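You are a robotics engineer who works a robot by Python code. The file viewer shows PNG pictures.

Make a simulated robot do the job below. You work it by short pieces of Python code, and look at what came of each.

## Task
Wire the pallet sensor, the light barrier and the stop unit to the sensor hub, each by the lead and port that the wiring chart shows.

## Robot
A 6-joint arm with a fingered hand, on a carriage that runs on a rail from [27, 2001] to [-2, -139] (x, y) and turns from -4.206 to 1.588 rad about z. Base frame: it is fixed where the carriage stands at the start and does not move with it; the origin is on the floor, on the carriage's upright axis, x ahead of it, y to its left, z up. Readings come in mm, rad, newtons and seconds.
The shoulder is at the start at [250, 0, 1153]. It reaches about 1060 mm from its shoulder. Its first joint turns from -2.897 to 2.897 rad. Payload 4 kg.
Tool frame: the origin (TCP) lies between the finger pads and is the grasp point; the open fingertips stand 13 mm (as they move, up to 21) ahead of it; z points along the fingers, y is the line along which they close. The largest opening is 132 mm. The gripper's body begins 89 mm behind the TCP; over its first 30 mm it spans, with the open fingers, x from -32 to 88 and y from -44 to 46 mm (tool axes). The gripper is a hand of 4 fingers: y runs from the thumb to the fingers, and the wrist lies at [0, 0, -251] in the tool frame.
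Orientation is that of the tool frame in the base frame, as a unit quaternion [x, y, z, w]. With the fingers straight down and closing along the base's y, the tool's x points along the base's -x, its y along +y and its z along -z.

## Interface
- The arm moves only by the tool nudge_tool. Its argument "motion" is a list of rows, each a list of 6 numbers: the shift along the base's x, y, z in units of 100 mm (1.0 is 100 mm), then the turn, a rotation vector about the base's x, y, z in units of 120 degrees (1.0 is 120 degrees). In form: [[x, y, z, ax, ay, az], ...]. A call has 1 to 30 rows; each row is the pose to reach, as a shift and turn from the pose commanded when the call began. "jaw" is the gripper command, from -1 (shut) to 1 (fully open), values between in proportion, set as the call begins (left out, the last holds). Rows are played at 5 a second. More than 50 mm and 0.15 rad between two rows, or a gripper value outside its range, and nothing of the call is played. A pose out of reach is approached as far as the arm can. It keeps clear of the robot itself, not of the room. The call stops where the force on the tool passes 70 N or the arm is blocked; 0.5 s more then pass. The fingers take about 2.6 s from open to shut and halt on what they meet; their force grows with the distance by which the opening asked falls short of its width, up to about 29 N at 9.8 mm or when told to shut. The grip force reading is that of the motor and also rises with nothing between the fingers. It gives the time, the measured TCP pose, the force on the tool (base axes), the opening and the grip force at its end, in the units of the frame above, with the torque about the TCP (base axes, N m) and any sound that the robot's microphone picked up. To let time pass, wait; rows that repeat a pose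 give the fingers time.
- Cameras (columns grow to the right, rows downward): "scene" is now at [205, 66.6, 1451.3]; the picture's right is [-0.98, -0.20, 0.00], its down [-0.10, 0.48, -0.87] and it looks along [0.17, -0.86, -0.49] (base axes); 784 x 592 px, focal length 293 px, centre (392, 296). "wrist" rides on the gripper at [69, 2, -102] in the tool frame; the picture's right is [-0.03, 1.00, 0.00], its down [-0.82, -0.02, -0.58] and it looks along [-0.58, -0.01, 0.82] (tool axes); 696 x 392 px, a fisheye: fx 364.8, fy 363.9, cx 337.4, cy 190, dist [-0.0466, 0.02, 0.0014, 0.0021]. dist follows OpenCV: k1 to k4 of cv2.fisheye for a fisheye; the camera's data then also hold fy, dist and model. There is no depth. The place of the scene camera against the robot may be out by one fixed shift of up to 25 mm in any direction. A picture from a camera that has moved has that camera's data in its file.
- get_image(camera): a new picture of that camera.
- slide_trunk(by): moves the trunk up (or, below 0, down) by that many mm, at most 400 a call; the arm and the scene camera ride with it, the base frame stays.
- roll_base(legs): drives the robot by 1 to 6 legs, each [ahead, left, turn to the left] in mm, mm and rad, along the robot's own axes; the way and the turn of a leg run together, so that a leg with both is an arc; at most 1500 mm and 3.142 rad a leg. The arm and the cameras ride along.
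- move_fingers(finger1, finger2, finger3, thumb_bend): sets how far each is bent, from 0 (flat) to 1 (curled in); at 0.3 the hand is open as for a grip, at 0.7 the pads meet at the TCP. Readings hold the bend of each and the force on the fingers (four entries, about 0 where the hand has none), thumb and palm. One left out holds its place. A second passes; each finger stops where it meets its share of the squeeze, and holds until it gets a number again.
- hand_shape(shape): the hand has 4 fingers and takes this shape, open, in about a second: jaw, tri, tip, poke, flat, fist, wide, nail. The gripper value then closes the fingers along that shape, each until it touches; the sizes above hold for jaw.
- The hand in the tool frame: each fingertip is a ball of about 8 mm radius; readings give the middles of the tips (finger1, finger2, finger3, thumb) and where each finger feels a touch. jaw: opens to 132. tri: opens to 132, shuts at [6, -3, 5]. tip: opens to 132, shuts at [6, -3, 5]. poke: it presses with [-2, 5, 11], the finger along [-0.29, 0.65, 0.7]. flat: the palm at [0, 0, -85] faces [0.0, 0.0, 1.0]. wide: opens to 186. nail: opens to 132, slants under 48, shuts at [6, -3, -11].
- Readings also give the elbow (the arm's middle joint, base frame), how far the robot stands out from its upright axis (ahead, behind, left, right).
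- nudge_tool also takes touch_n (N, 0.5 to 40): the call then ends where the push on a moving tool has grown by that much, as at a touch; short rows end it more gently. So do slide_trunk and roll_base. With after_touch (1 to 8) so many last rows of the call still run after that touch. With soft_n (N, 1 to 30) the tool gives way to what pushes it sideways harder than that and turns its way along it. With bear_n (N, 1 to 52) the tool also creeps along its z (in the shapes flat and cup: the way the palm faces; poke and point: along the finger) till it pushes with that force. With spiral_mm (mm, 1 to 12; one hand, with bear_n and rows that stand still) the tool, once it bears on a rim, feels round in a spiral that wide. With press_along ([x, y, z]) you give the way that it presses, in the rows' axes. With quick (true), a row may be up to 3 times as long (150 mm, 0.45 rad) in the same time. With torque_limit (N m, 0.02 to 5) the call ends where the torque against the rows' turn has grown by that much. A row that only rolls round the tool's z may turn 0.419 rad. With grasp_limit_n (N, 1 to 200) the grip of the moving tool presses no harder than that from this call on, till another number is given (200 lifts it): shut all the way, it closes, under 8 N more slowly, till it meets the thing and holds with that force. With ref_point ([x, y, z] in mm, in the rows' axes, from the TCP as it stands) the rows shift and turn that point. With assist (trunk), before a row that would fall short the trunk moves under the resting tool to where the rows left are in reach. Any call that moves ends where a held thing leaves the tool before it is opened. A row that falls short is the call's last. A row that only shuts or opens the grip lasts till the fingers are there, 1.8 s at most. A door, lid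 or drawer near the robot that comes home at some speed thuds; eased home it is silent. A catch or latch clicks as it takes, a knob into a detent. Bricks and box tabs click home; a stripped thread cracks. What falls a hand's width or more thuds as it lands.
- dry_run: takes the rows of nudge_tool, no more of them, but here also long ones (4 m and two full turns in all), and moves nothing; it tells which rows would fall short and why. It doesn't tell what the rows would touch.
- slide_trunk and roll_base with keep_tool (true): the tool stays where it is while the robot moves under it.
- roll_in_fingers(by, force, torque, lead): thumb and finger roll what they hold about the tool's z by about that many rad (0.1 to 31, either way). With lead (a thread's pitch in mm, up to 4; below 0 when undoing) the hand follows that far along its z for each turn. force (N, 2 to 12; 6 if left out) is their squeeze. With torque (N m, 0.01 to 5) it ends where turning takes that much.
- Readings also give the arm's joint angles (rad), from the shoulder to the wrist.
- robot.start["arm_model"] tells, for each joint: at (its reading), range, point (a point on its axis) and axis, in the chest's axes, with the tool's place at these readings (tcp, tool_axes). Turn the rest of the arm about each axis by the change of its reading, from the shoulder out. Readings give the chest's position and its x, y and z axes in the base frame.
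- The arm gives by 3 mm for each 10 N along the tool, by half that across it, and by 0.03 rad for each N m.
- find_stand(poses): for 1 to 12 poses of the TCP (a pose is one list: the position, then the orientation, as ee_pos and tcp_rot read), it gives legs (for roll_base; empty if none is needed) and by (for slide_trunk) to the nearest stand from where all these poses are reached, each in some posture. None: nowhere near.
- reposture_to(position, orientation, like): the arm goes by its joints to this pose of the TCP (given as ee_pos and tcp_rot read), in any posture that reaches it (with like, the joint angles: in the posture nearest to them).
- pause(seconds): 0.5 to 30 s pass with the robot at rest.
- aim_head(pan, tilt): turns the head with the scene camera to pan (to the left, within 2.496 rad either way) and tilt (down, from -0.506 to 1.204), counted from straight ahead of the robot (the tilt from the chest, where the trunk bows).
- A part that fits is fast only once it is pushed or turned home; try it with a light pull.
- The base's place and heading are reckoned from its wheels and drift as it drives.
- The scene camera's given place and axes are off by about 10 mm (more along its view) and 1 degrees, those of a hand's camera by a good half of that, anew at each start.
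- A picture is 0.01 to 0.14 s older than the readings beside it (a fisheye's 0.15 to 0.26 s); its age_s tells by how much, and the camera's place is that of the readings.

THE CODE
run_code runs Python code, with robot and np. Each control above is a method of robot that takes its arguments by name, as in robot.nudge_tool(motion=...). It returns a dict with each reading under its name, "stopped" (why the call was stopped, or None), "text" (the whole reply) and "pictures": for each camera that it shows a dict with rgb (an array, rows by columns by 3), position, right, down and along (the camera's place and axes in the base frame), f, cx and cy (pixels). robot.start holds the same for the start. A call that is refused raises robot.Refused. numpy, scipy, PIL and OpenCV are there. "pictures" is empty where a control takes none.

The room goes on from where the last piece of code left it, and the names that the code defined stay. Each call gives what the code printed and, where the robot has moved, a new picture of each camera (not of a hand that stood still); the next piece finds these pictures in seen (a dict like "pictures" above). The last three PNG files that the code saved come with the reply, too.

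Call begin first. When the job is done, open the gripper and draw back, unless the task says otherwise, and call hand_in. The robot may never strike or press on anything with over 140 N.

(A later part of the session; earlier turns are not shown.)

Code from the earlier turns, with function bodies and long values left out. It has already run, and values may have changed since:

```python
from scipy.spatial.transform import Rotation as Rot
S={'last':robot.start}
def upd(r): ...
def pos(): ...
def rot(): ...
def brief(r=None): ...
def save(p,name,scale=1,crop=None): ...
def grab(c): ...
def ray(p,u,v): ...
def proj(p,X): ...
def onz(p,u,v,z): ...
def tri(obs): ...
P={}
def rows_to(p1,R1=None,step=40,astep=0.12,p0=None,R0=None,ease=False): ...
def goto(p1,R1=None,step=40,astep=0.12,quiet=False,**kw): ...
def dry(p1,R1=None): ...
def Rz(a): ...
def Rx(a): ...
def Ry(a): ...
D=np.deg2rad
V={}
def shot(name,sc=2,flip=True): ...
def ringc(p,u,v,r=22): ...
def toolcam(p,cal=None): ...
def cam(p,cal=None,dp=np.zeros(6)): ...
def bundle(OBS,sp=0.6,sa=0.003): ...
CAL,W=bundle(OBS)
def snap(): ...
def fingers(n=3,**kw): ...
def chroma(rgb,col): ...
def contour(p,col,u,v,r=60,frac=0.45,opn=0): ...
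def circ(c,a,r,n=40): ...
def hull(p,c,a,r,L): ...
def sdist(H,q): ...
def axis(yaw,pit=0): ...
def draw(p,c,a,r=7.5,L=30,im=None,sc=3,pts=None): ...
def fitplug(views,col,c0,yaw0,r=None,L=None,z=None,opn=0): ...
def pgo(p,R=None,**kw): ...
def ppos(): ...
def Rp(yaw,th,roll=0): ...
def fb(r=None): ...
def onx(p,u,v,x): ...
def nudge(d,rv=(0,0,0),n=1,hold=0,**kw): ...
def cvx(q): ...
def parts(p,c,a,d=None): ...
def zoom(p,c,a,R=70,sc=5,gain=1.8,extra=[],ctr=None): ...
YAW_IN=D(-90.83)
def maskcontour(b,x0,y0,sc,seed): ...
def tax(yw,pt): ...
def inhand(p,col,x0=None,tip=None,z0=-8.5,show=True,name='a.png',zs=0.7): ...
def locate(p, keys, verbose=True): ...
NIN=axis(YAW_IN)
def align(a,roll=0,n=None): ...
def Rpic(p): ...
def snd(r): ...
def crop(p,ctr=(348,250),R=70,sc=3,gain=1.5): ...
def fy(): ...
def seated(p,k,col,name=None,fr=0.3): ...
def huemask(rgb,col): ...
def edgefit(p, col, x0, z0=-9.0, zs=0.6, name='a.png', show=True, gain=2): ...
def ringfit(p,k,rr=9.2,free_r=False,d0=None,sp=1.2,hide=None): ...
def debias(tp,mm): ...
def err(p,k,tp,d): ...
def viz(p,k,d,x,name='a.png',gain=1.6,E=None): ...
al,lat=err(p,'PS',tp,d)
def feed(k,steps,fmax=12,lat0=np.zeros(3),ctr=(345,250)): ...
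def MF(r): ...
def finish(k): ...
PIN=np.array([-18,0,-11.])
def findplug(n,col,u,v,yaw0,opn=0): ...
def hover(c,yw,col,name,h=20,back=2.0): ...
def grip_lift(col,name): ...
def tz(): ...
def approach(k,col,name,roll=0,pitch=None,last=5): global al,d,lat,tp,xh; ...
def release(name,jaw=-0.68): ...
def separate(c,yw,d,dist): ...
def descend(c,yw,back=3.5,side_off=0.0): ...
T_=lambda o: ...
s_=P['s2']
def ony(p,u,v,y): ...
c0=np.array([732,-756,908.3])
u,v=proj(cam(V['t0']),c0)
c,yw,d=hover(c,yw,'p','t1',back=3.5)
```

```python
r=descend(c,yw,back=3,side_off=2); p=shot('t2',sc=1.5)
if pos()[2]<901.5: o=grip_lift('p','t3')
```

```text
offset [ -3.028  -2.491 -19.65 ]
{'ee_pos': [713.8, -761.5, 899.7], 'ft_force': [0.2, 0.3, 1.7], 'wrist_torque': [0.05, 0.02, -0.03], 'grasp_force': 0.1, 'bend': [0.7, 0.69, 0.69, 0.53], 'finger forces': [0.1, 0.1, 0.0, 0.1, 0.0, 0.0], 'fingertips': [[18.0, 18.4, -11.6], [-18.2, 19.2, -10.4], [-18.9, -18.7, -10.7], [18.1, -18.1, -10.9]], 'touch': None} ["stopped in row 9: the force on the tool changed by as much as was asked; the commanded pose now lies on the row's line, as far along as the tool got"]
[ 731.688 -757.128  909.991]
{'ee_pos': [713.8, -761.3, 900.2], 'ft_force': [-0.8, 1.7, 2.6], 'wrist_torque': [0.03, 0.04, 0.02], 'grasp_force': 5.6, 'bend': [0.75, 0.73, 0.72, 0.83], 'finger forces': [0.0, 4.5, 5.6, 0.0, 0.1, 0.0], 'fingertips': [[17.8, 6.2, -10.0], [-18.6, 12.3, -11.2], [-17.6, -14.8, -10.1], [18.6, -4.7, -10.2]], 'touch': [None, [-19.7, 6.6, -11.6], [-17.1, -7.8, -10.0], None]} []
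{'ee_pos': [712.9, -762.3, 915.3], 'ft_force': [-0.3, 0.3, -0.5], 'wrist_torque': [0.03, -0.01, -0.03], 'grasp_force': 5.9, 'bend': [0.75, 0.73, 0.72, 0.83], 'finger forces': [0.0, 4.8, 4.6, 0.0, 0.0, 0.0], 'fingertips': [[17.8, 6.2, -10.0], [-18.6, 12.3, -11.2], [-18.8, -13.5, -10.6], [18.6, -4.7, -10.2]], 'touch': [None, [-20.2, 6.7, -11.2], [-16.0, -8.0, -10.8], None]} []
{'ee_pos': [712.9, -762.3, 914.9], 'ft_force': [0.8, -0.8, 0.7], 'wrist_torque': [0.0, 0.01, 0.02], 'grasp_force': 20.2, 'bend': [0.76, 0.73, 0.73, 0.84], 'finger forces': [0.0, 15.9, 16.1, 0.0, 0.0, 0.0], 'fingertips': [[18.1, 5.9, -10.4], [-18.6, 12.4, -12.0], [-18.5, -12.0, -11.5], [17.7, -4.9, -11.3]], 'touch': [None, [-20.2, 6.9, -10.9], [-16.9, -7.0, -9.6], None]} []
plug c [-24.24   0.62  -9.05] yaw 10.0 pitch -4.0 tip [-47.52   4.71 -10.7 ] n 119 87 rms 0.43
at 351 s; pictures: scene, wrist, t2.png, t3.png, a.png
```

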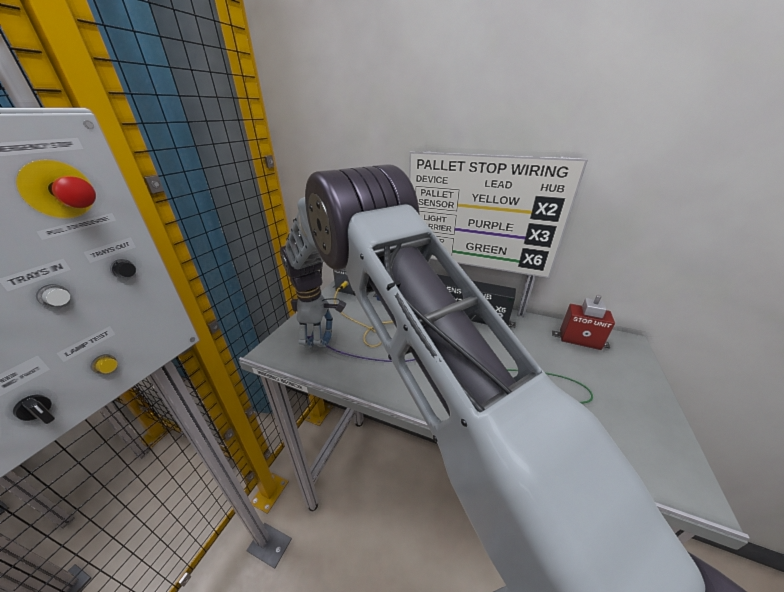

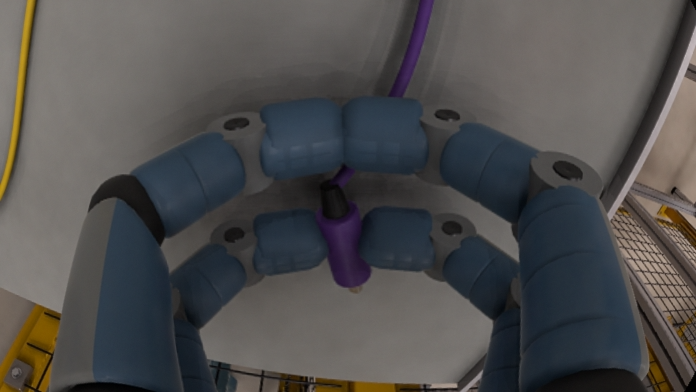

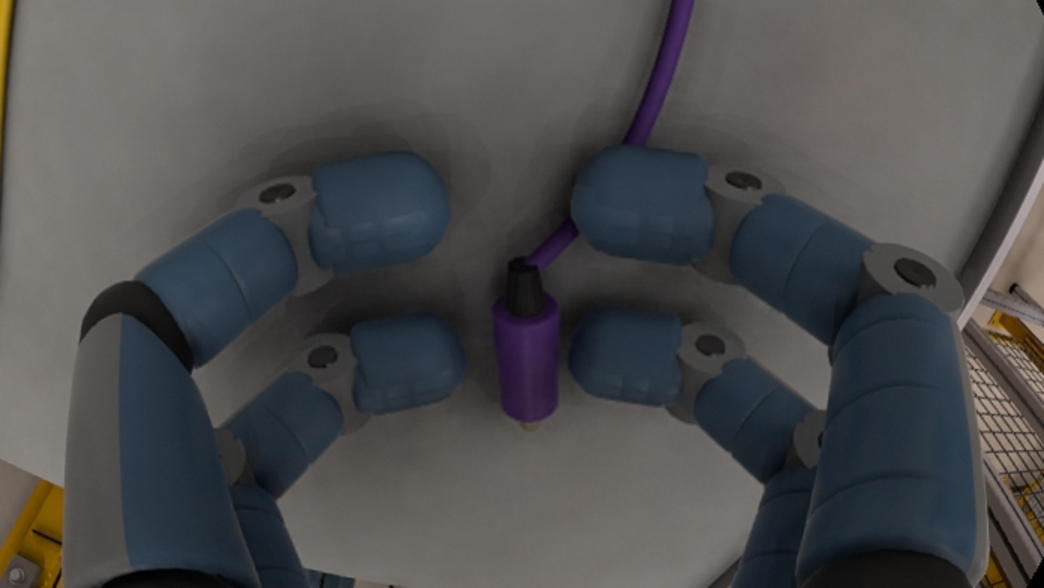

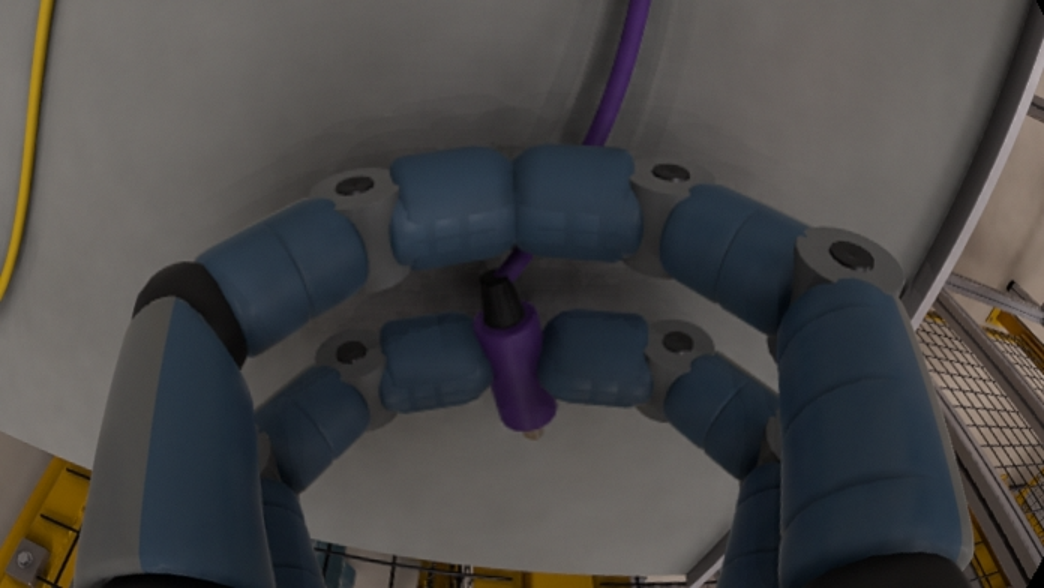

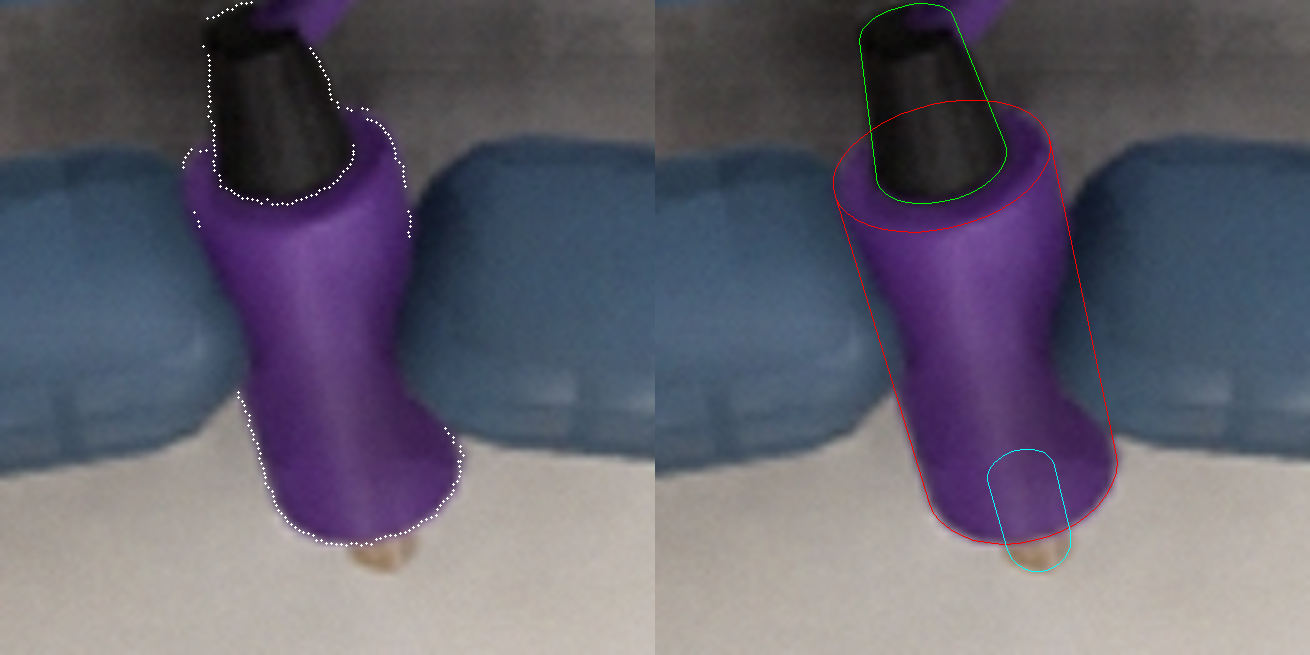

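```python
for f in (26,20):
    r=nudge([0,0,0],n=1,hold=8,jaw=-1,grasp_limit_n=f); r=upd(robot.pause(seconds=1.5)); fb()
    p=shot('t4',sc=1); o=edgefit(p,'p',o[0],z0=-10,zs=0.3)
```

```text
{'ee_pos': [712.9, -762.3, 914.8], 'ft_force': [0.4, -0.7, 0.2], 'wrist_torque': [0.0, 0.02, 0.01], 'grasp_force': 26.3, 'bend': [0.76, 0.74, 0.73, 0.84], 'finger forces': [0.0, 21.3, 21.4, 0.1, 0.0, 0.1], 'fingertips': [[18.1, 5.9, -10.4], [-17.8, 10.9, -11.0], [-18.5, -12.0, -11.5], [18.3, -3.7, -10.8]], 'touch': [None, [-19.6, 7.2, -10.9], [-17.1, -7.1, -10.5], None]} []
plug c [-23.29   0.69 -10.19] yaw 8.5 pitch -2.5 tip [-46.71   4.19 -11.22] n 114 94 rms 0.4
{'ee_pos': [712.9, -762.3, 914.9], 'ft_force': [-0.5, -0.3, -1.1], 'wrist_torque': [0.0, -0.03, 0.0], 'grasp_force': 20.3, 'bend': [0.76, 0.73, 0.73, 0.83], 'finger forces': [0.0, 18.2, 18.5, 0.0, 0.0, 0.0], 'fingertips': [[18.1, 5.9, -10.4], [-17.8, 10.9, -11.0], [-18.5, -12.0, -11.5], [18.3, -3.7, -10.8]], 'touch': [None, [-19.7, 7.0, -11.6], [-17.4, -6.6, -9.9], None]} []
plug c [-23.14   0.65 -10.15] yaw 8.9 pitch -2.4 tip [-46.53   4.32 -11.12] n 114 87 rms 0.43
at 359 s; pictures: scene, wrist, t4.png, a.png
```

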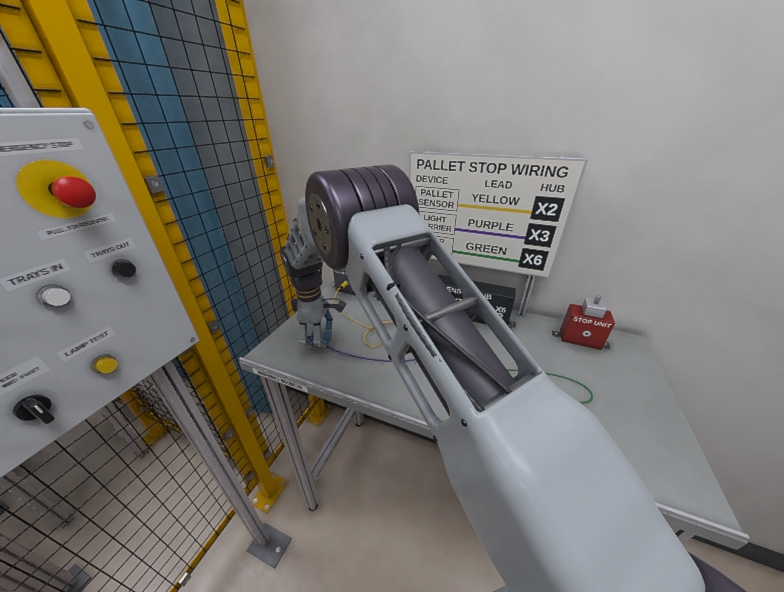

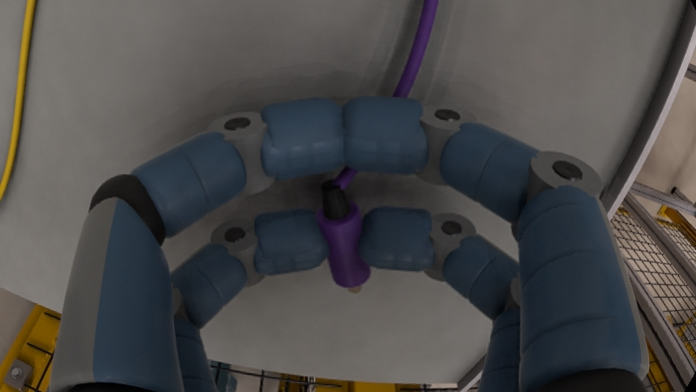

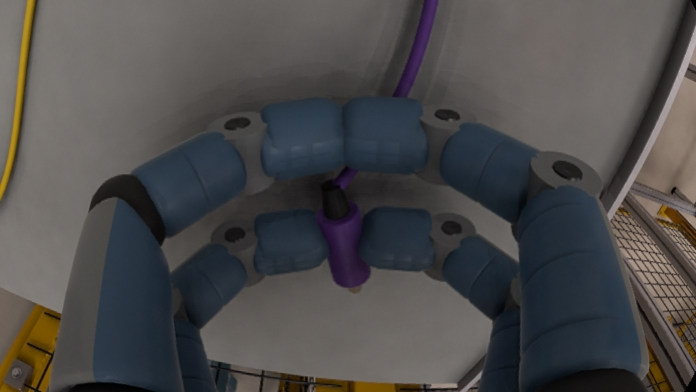

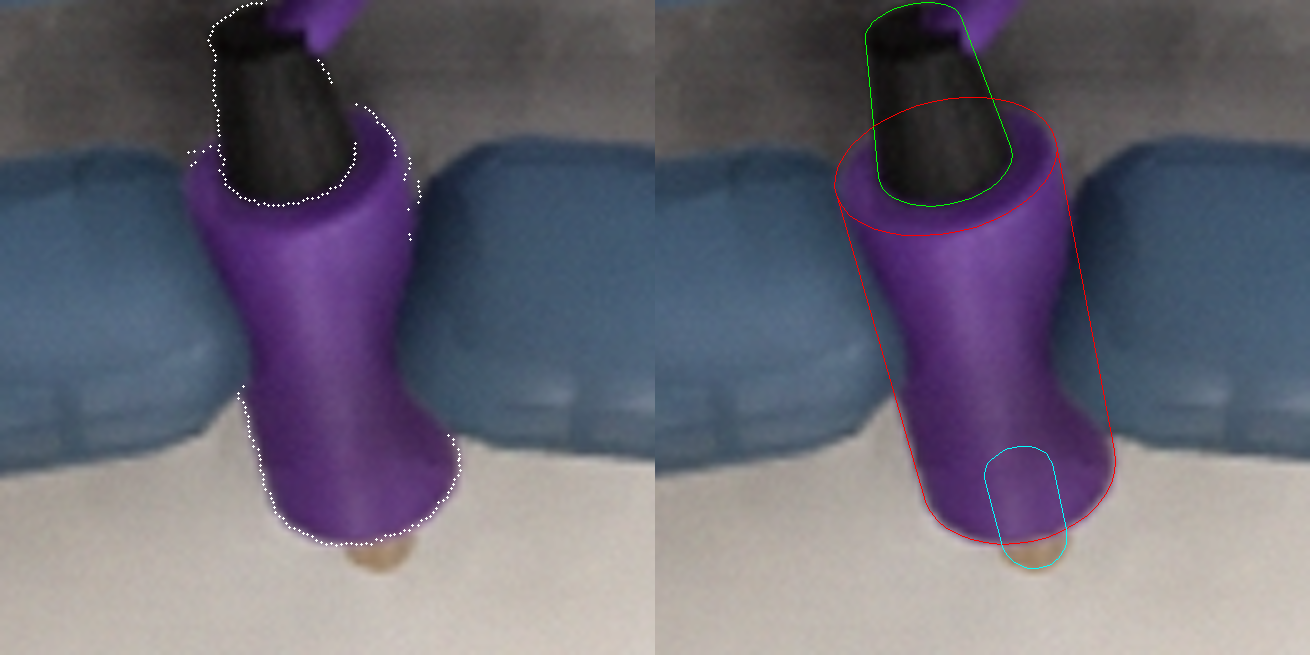

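```python
r=nudge([0,0,-10],n=2,grasp_limit_n=6)
r=nudge([0,0,-10],n=8,touch_n=3); fb()
r=nudge([0,0,0],n=1,hold=5,jaw=-0.68); print(r['finger_gap'])
r=nudge([0,0,19],n=3)
p=shot('t5',sc=1.5)
c,yw=findplug('t5','p',344,205,D(22),opn=14)
r=nudge([0,0,0],rv=[0,0,yw+D(5)-D(13.5)],n=3,ref_point=[float(x) for x in rot().apply(PIN)])
p=shot('t6',sc=1.5); c,yw,rr,LL,C,Q=fitplug(['t6'],'p',c,yw,r=6.6,L=28,z=908.3,opn=14)
save(draw(C[0],c,axis(yw),6.6,28,pts=Q[0]),'t6.png',0.5)
```

```text
{'ee_pos': [713.2, -762.6, 900.2], 'ft_force': [0.8, -0.8, 1.0], 'wrist_torque': [-0.01, 0.02, -0.02], 'grasp_force': 5.9, 'bend': [0.75, 0.73, 0.72, 0.83], 'finger forces': [0.1, 5.3, 5.2, 0.1, 0.0, 0.0], 'fingertips': [[18.1, 5.4, -10.3], [-17.7, 12.0, -11.8], [-18.6, -13.0, -11.1], [17.8, -4.8, -9.8]], 'touch': [None, [-19.0, 7.4, -10.0], [-18.4, -6.8, -10.4], None]} ["stopped in row 7: the force on the tool changed by as much as was asked; the commanded pose now lies on the row's line, as far along as the tool got"]
21.4
p [ 733.  -752.2  908.3] yaw 15.7 r 6.6 L 28 med 0.3
p [ 733.  -752.1  908.3] yaw 16.1 r 6.6 L 28 med 0.24
at 367 s; pictures: scene, wrist, t5.png, t6.png
```

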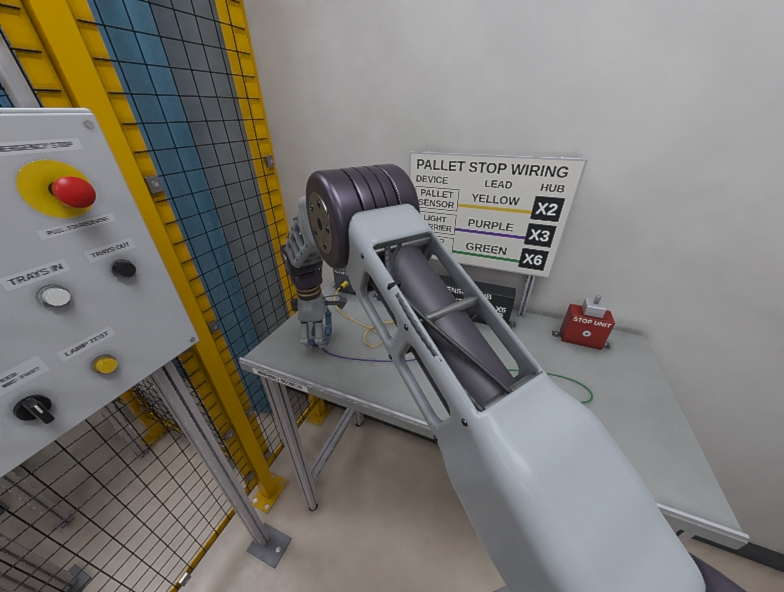

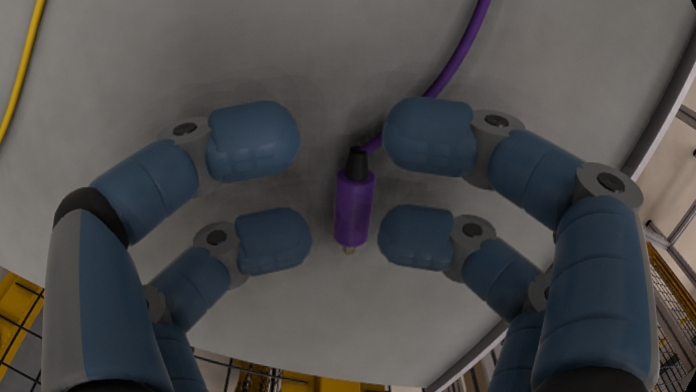

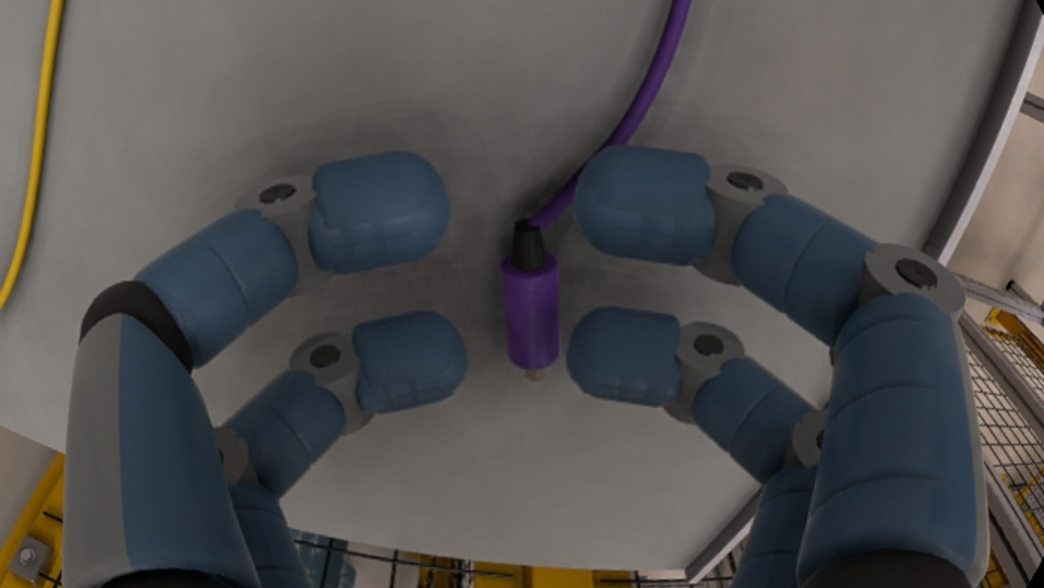

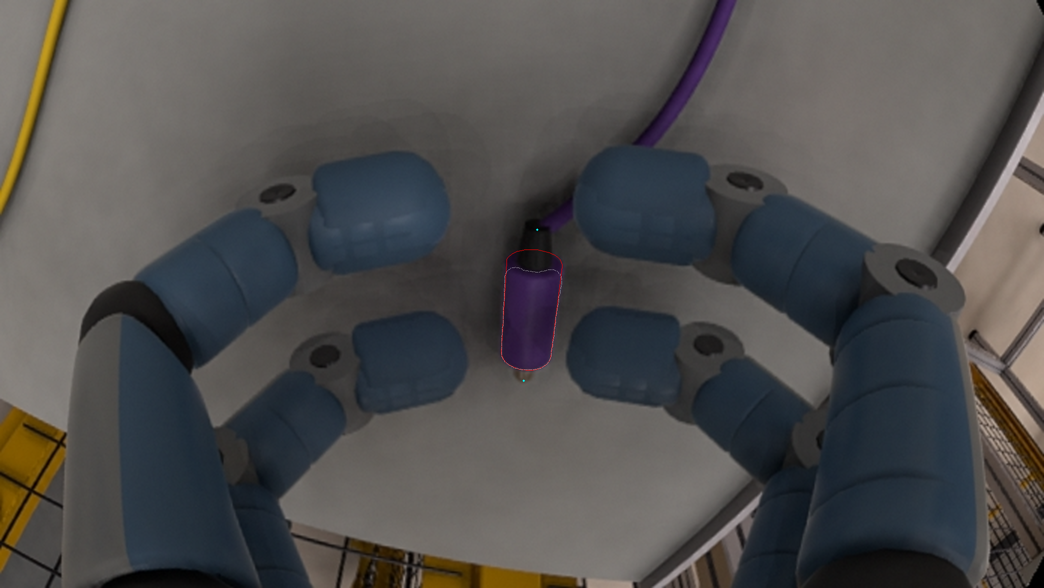

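```python
r=nudge([0,0,0],rv=[0,0,D(4)],n=2,ref_point=[float(x) for x in rot().apply(PIN)])
r=descend(c,yw,back=3,side_off=2); p=shot('t7',sc=1.5)
if pos()[2]<901.5: o=grip_lift('p','t8')
```

```text
offset [  0.78    2.919 -21.033]
{'ee_pos': [713.7, -763.0, 899.2], 'ft_force': [0.3, -0.8, 1.3], 'wrist_torque': [0.0, 0.02, -0.05], 'grasp_force': 0.0, 'bend': [0.7, 0.69, 0.7, 0.53], 'finger forces': [0.1, 0.1, 0.0, 0.1, 0.0, 0.0], 'fingertips': [[18.6, 17.5, -11.6], [-17.6, 19.5, -10.8], [-18.1, -18.0, -11.1], [18.7, -19.0, -11.4]], 'touch': None} ["stopped in row 10: the force on the tool changed by as much as was asked; the commanded pose now lies on the row's line, as far along as the tool got"]
[ 730.44  -755.26   909.441]
{'ee_pos': [714.8, -762.8, 897.9], 'ft_force': [0.1, -0.4, 2.0], 'wrist_torque': [0.05, -0.04, 0.01], 'grasp_force': 6.2, 'bend': [0.76, 0.72, 0.73, 0.86], 'finger forces': [0.0, 6.2, 5.7, 0.1, 0.0, 0.1], 'fingertips': [[17.8, 5.1, -11.6], [-18.0, 13.4, -12.0], [-17.8, -11.9, -10.7], [18.4, -6.7, -11.7]], 'touch': [None, [-18.3, 7.2, -10.2], [-19.5, -7.5, -9.6], None]} []
{'ee_pos': [714.5, -761.9, 911.6], 'ft_force': [-0.4, 0.2, -0.3], 'wrist_torque': [0.01, 0.0, -0.01], 'grasp_force': 6.4, 'bend': [0.76, 0.72, 0.73, 0.86], 'finger forces': [0.0, 4.6, 4.6, 0.0, 0.0, 0.0], 'fingertips': [[17.8, 5.1, -11.6], [-17.4, 12.4, -11.1], [-17.8, -11.9, -10.7], [18.4, -6.7, -11.7]], 'touch': [None, [-18.1, 7.0, -10.0], [-19.5, -6.7, -10.8], None]} []
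{'ee_pos': [714.4, -761.9, 911.5], 'ft_force': [0.1, 0.3, -0.1], 'wrist_torque': [-0.01, 0.0, 0.0], 'grasp_force': 19.8, 'bend': [0.77, 0.73, 0.74, 0.87], 'finger forces': [0.0, 16.2, 16.3, 0.0, 0.0, 0.0], 'fingertips': [[17.5, 4.2, -11.7], [-17.4, 12.5, -12.8], [-18.2, -10.9, -12.0], [17.7, -6.0, -12.6]], 'touch': [None, [-18.3, 7.7, -11.1], [-19.2, -6.8, -12.9], None]} []
plug c [-23.73   0.86  -9.29] yaw -1.3 pitch -4.7 tip [-47.35   0.34 -11.24] n 118 65 rms 0.44
at 380 s; pictures: scene, wrist, t7.png, t8.png, a.png
```

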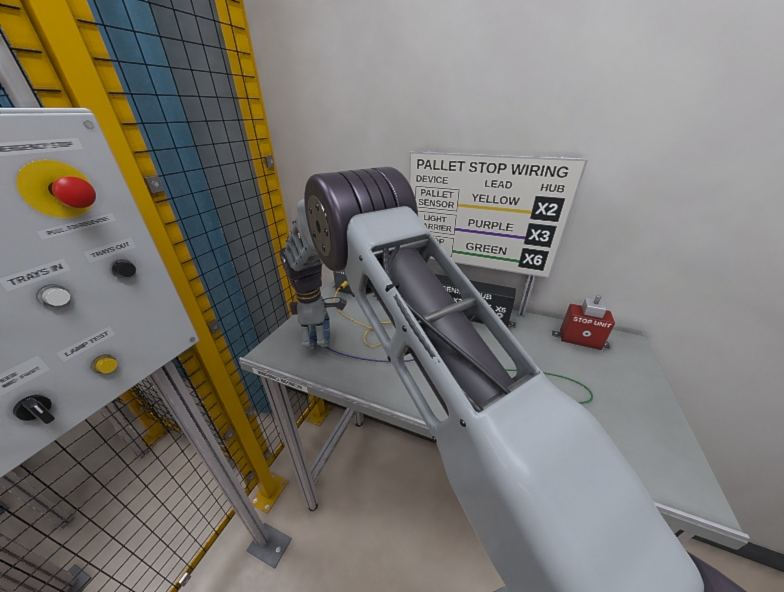

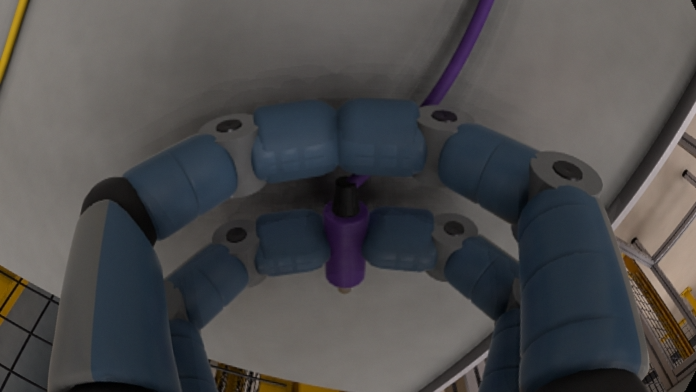

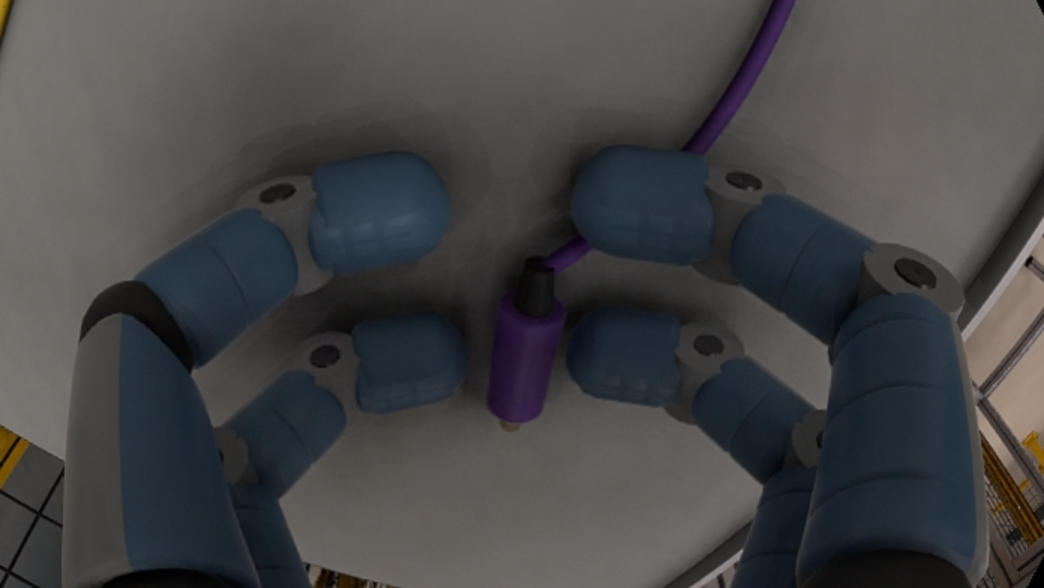

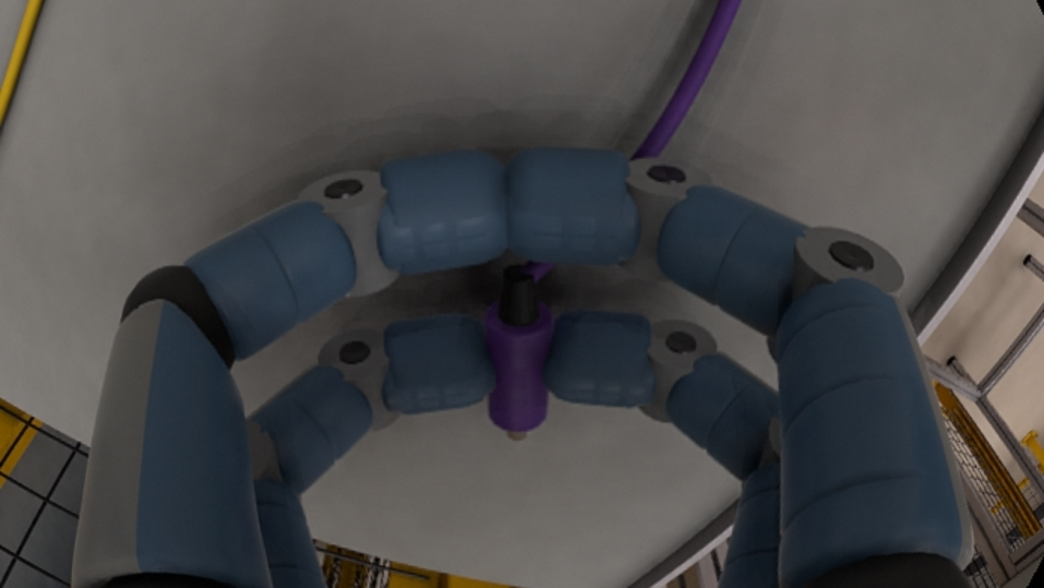

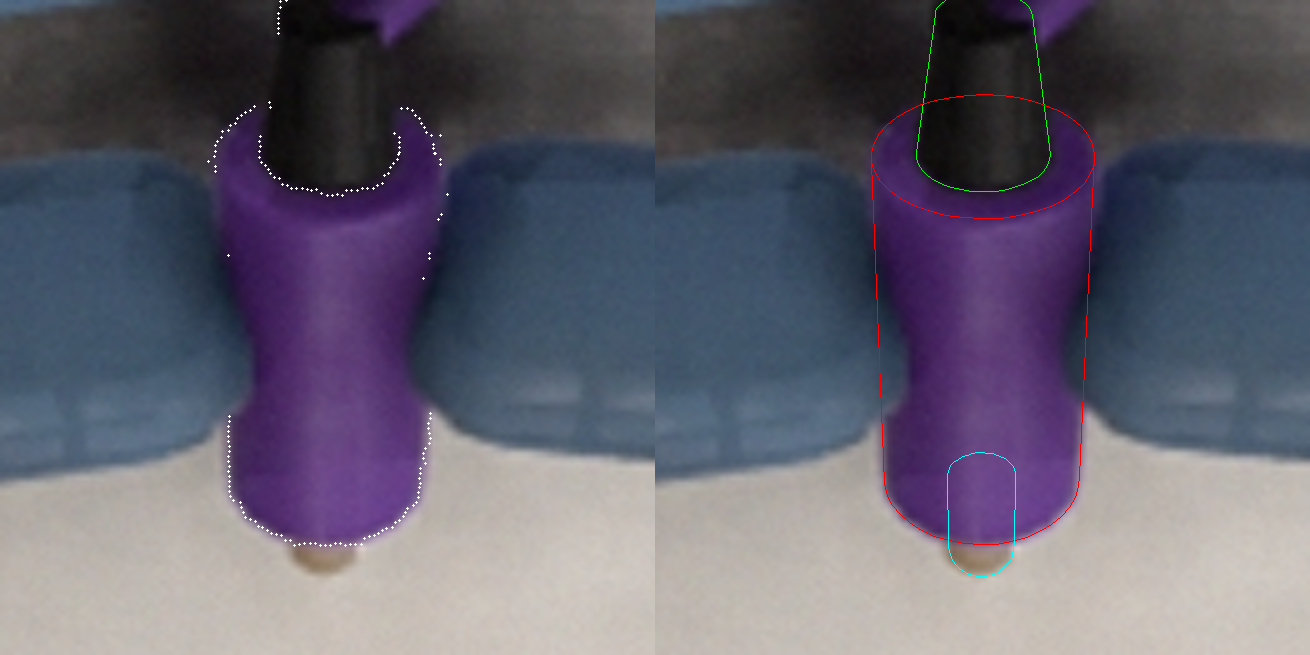

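```python
Rl=Rot.from_rotvec(NIN*D(22))*Rp(YAW_IN,0)
pgo([720,-765,1000],Rp(D(15),0),step=15,quiet=True)
pgo([650,-860,1010],Rot.from_rotvec(NIN*D(11))*Rp(D(-45),0),step=20,astep=0.08,quiet=True)
print(dry(W['LB']-NIN*8-Rl.apply(PIN),Rl).splitlines()[0])
pgo([611,-960,957],Rl,step=20,astep=0.08); fb()
z0=tz(); print('touch z',z0)
p=shot('u1',sc=1.5)
o=edgefit(p,'p',o[0],z0=z0,zs=0.3); xh=o[0]; tp=o[3]
d,E=ringfit(p,'LB',rr=9.05); print(err(p,'LB',tp,d))
```

```text
every row is in reach
{'stopped': None, 'clock': 387.9, 'ee_pos': [615.2, -942.3, 945.9], 'tcp_rot': [0.7, 0.689, 0.133, 0.133], 'ft_force': [-0.2, -0.5, -0.5], 'wrist_torque': [-0.03, -0.01, -0.01], 'finger_gap': 2.3, 'grasp_force': 20.3}
{'ee_pos': [615.2, -942.3, 945.9], 'ft_force': [-0.2, -0.5, -0.5], 'wrist_torque': [-0.03, -0.01, -0.01], 'grasp_force': 20.3, 'bend': [0.77, 0.73, 0.74, 0.87], 'finger forces': [0.0, 16.0, 16.1, 0.0, 0.1, 0.0], 'fingertips': [[17.5, 4.2, -11.7], [-17.4, 12.5, -12.8], [-18.2, -10.9, -12.0], [17.7, -6.0, -12.6]], 'touch': [None, [-18.0, 6.6, -11.3], [-18.6, -5.9, -12.2], None]} []
touch z -11.416666666666666
plug c [-21.34   1.13 -11.52] yaw -0.3 pitch -2.5 tip [-45.02   1.   -12.56] n 54 102 rms 0.47
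LB ring shift [-0.08  0.17 -0.68] r 9.04 n 90
(np.float64(-40.22922995896987), array([-0.105,  0.002, 12.392]))
at 390 s; pictures: scene, wrist, u1.png, a.png
```

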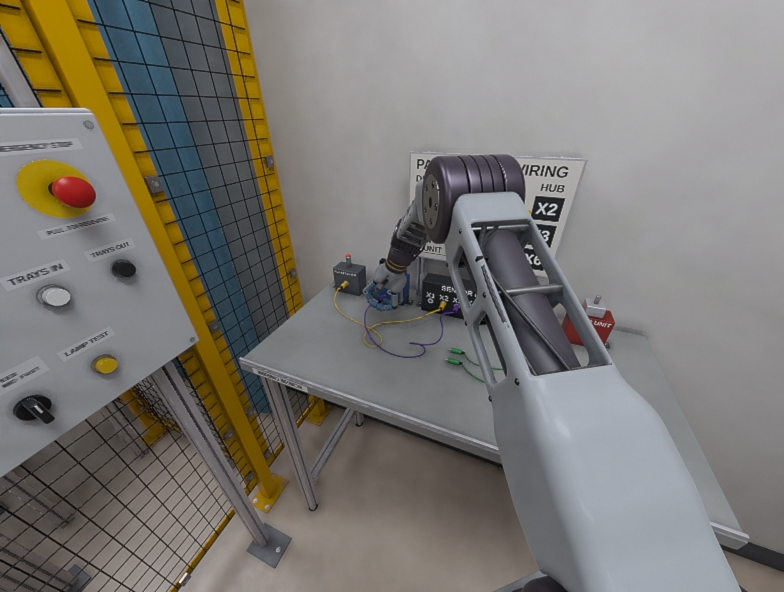

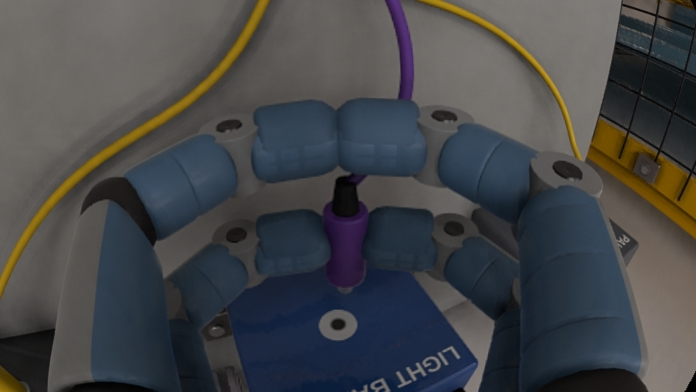

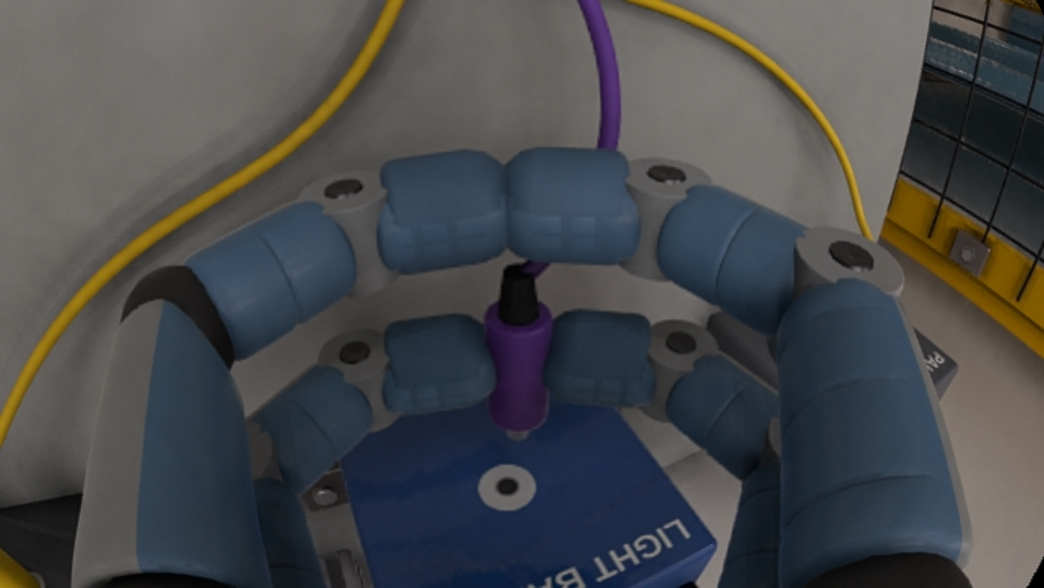

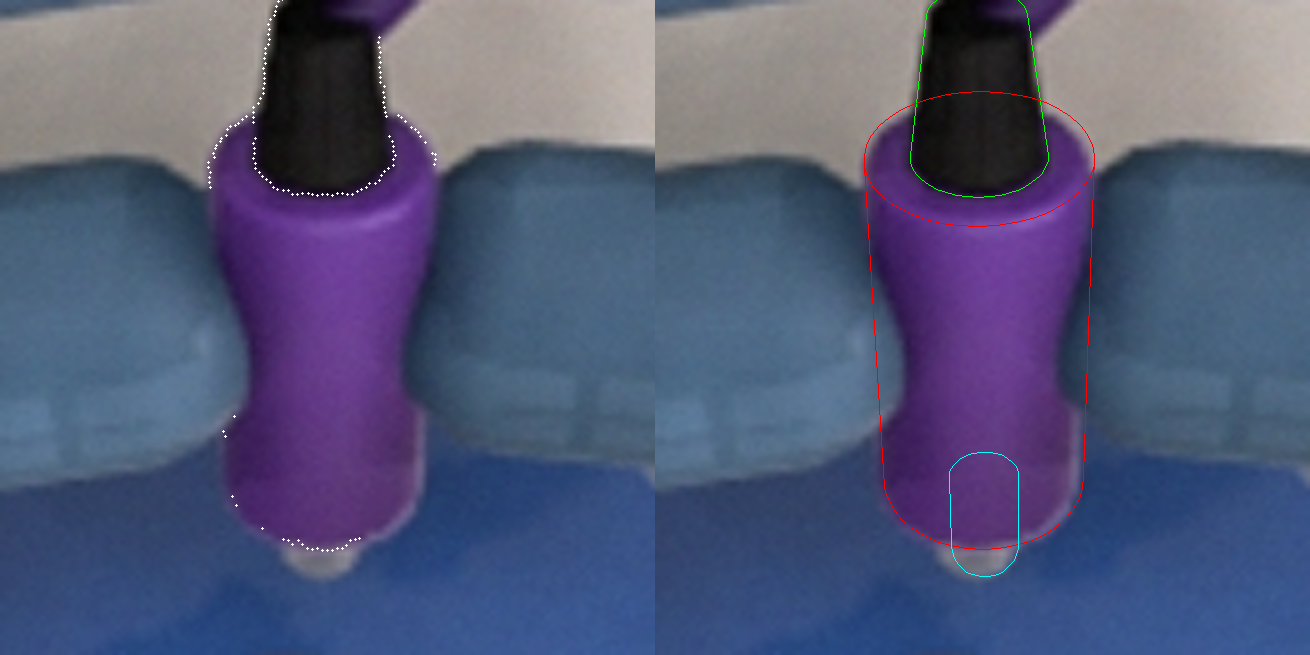

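```python
o=edgefit(V['t8'],'p',o[0],z0=z0,zs=0.3,show=False); xh=o[0]; tp=o[3]
def approach_fixed(k,name,roll=0,last=5):
    global d,lat,al
    ah=tax(xh[3],max(xh[4],D(-2))); Ri=align(ah,roll=roll)
    goto(W[k]+d-NIN*16-Ri.apply(tp),Ri,step=8,astep=0.06,touch_n=4,quiet=True)
    for i,tg in enumerate((last+1,None)):
        p=shot(name+str(i),sc=1.5)
        d,E=ringfit(p,k,rr=9.05); al,lat=err(p,k,tp,d); print('along',round(al,1),'lat',lat)
        if tg: nudge(-lat+NIN*(-al-tg),n=4,touch_n=3)
    viz(p,k,d,xh,E=E); print(S['last']['ft_force'])
approach_fixed('LB','u2',roll=22)
```

```text
plug c [-21.52   0.91 -11.47] yaw -1.4 pitch -2.2 tip [-45.2    0.34 -12.38] n 117 67 rms 0.42
LB ring shift [ 0.71  0.49 -0.67] r 9.05 n 90
along -15.8 lat [-0.855  0.012  0.341]
LB ring shift [ 0.16 -0.45  0.25] r 9.04 n 80
along -5.8 lat [ 0.691 -0.01  -0.601]
[0.2, 0.1, 0.0]
at 394 s; pictures: scene, wrist, u20.png, u21.png, a.png
```

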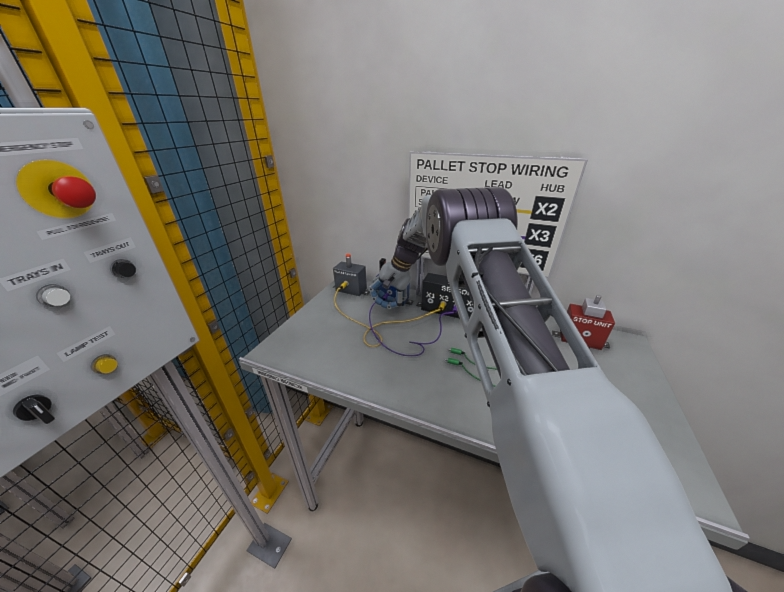

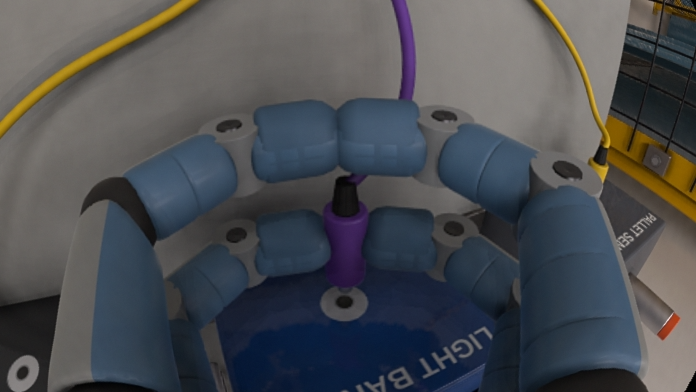

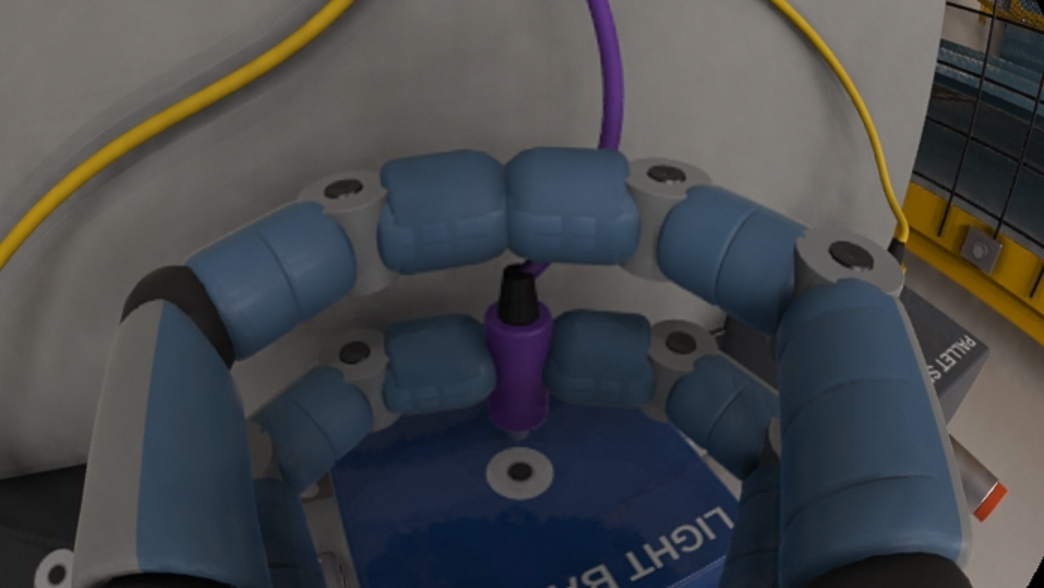

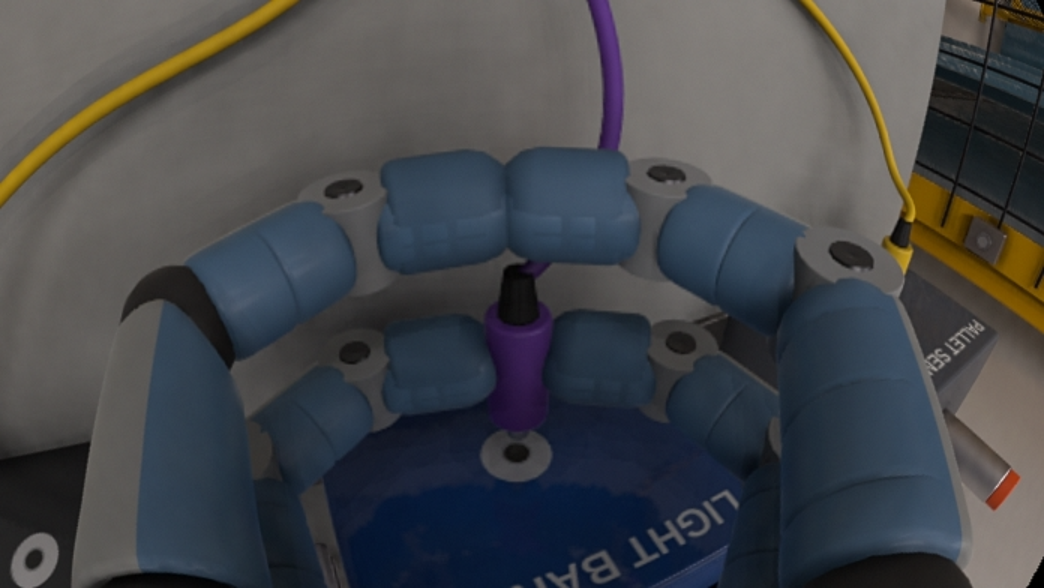

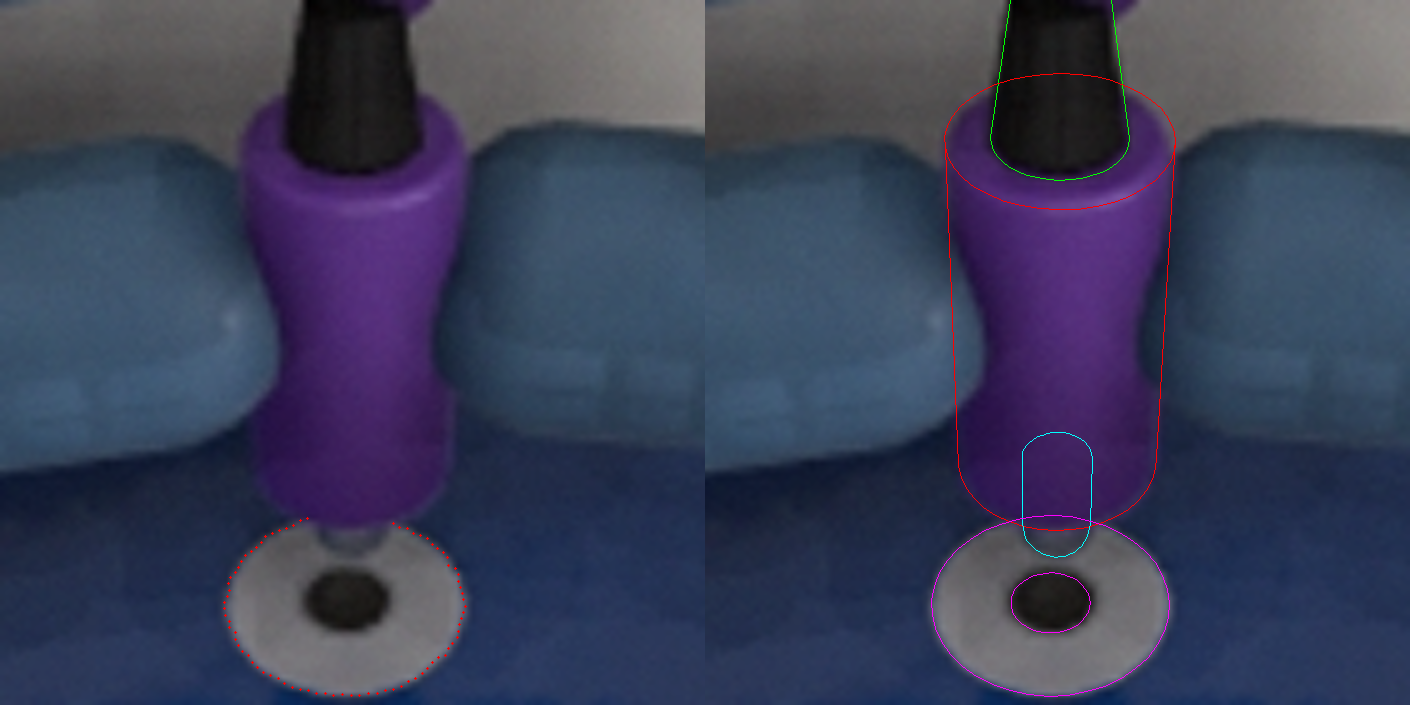

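```python
r=feed('LB',(5,3,3,3,3,3,3),lat0=-lat*0.8,fmax=14); fb()
```

```text
-0.9 ['mean force: [0.02, 0.2, -0.16]']
1.2 ['mean force: [-0.13, -0.13, -0.7]']
3.4 ['mean force: [-0.23, 2.89, -0.6]']
5.7 ['mean force: [-0.87, 6.76, -0.59]']
7.2 ['mean force: [-0.74, 10.79, 0.18]']
11.2 ['mean force: [-0.9, 9.16, -0.02]', 'heard: snap']
{'ee_pos': [614.4, -993.2, 934.6], 'ft_force': [-1.5, 8.5, -0.2], 'wrist_torque': [-0.09, 0.01, -0.07], 'grasp_force': 20.1, 'bend': [0.77, 0.73, 0.74, 0.87], 'finger forces': [0.0, 15.6, 16.7, 0.1, 0.0, 0.0], 'fingertips': [[17.5, 4.2, -11.7], [-17.4, 12.5, -12.8], [-18.2, -10.9, -12.0], [17.7, -6.0, -12.6]], 'touch': [None, [-18.3, 6.4, -11.4], [-19.2, -6.1, -11.9], None]} ['heard: snap']
at 401 s; pictures: scene, wrist, a.png
```

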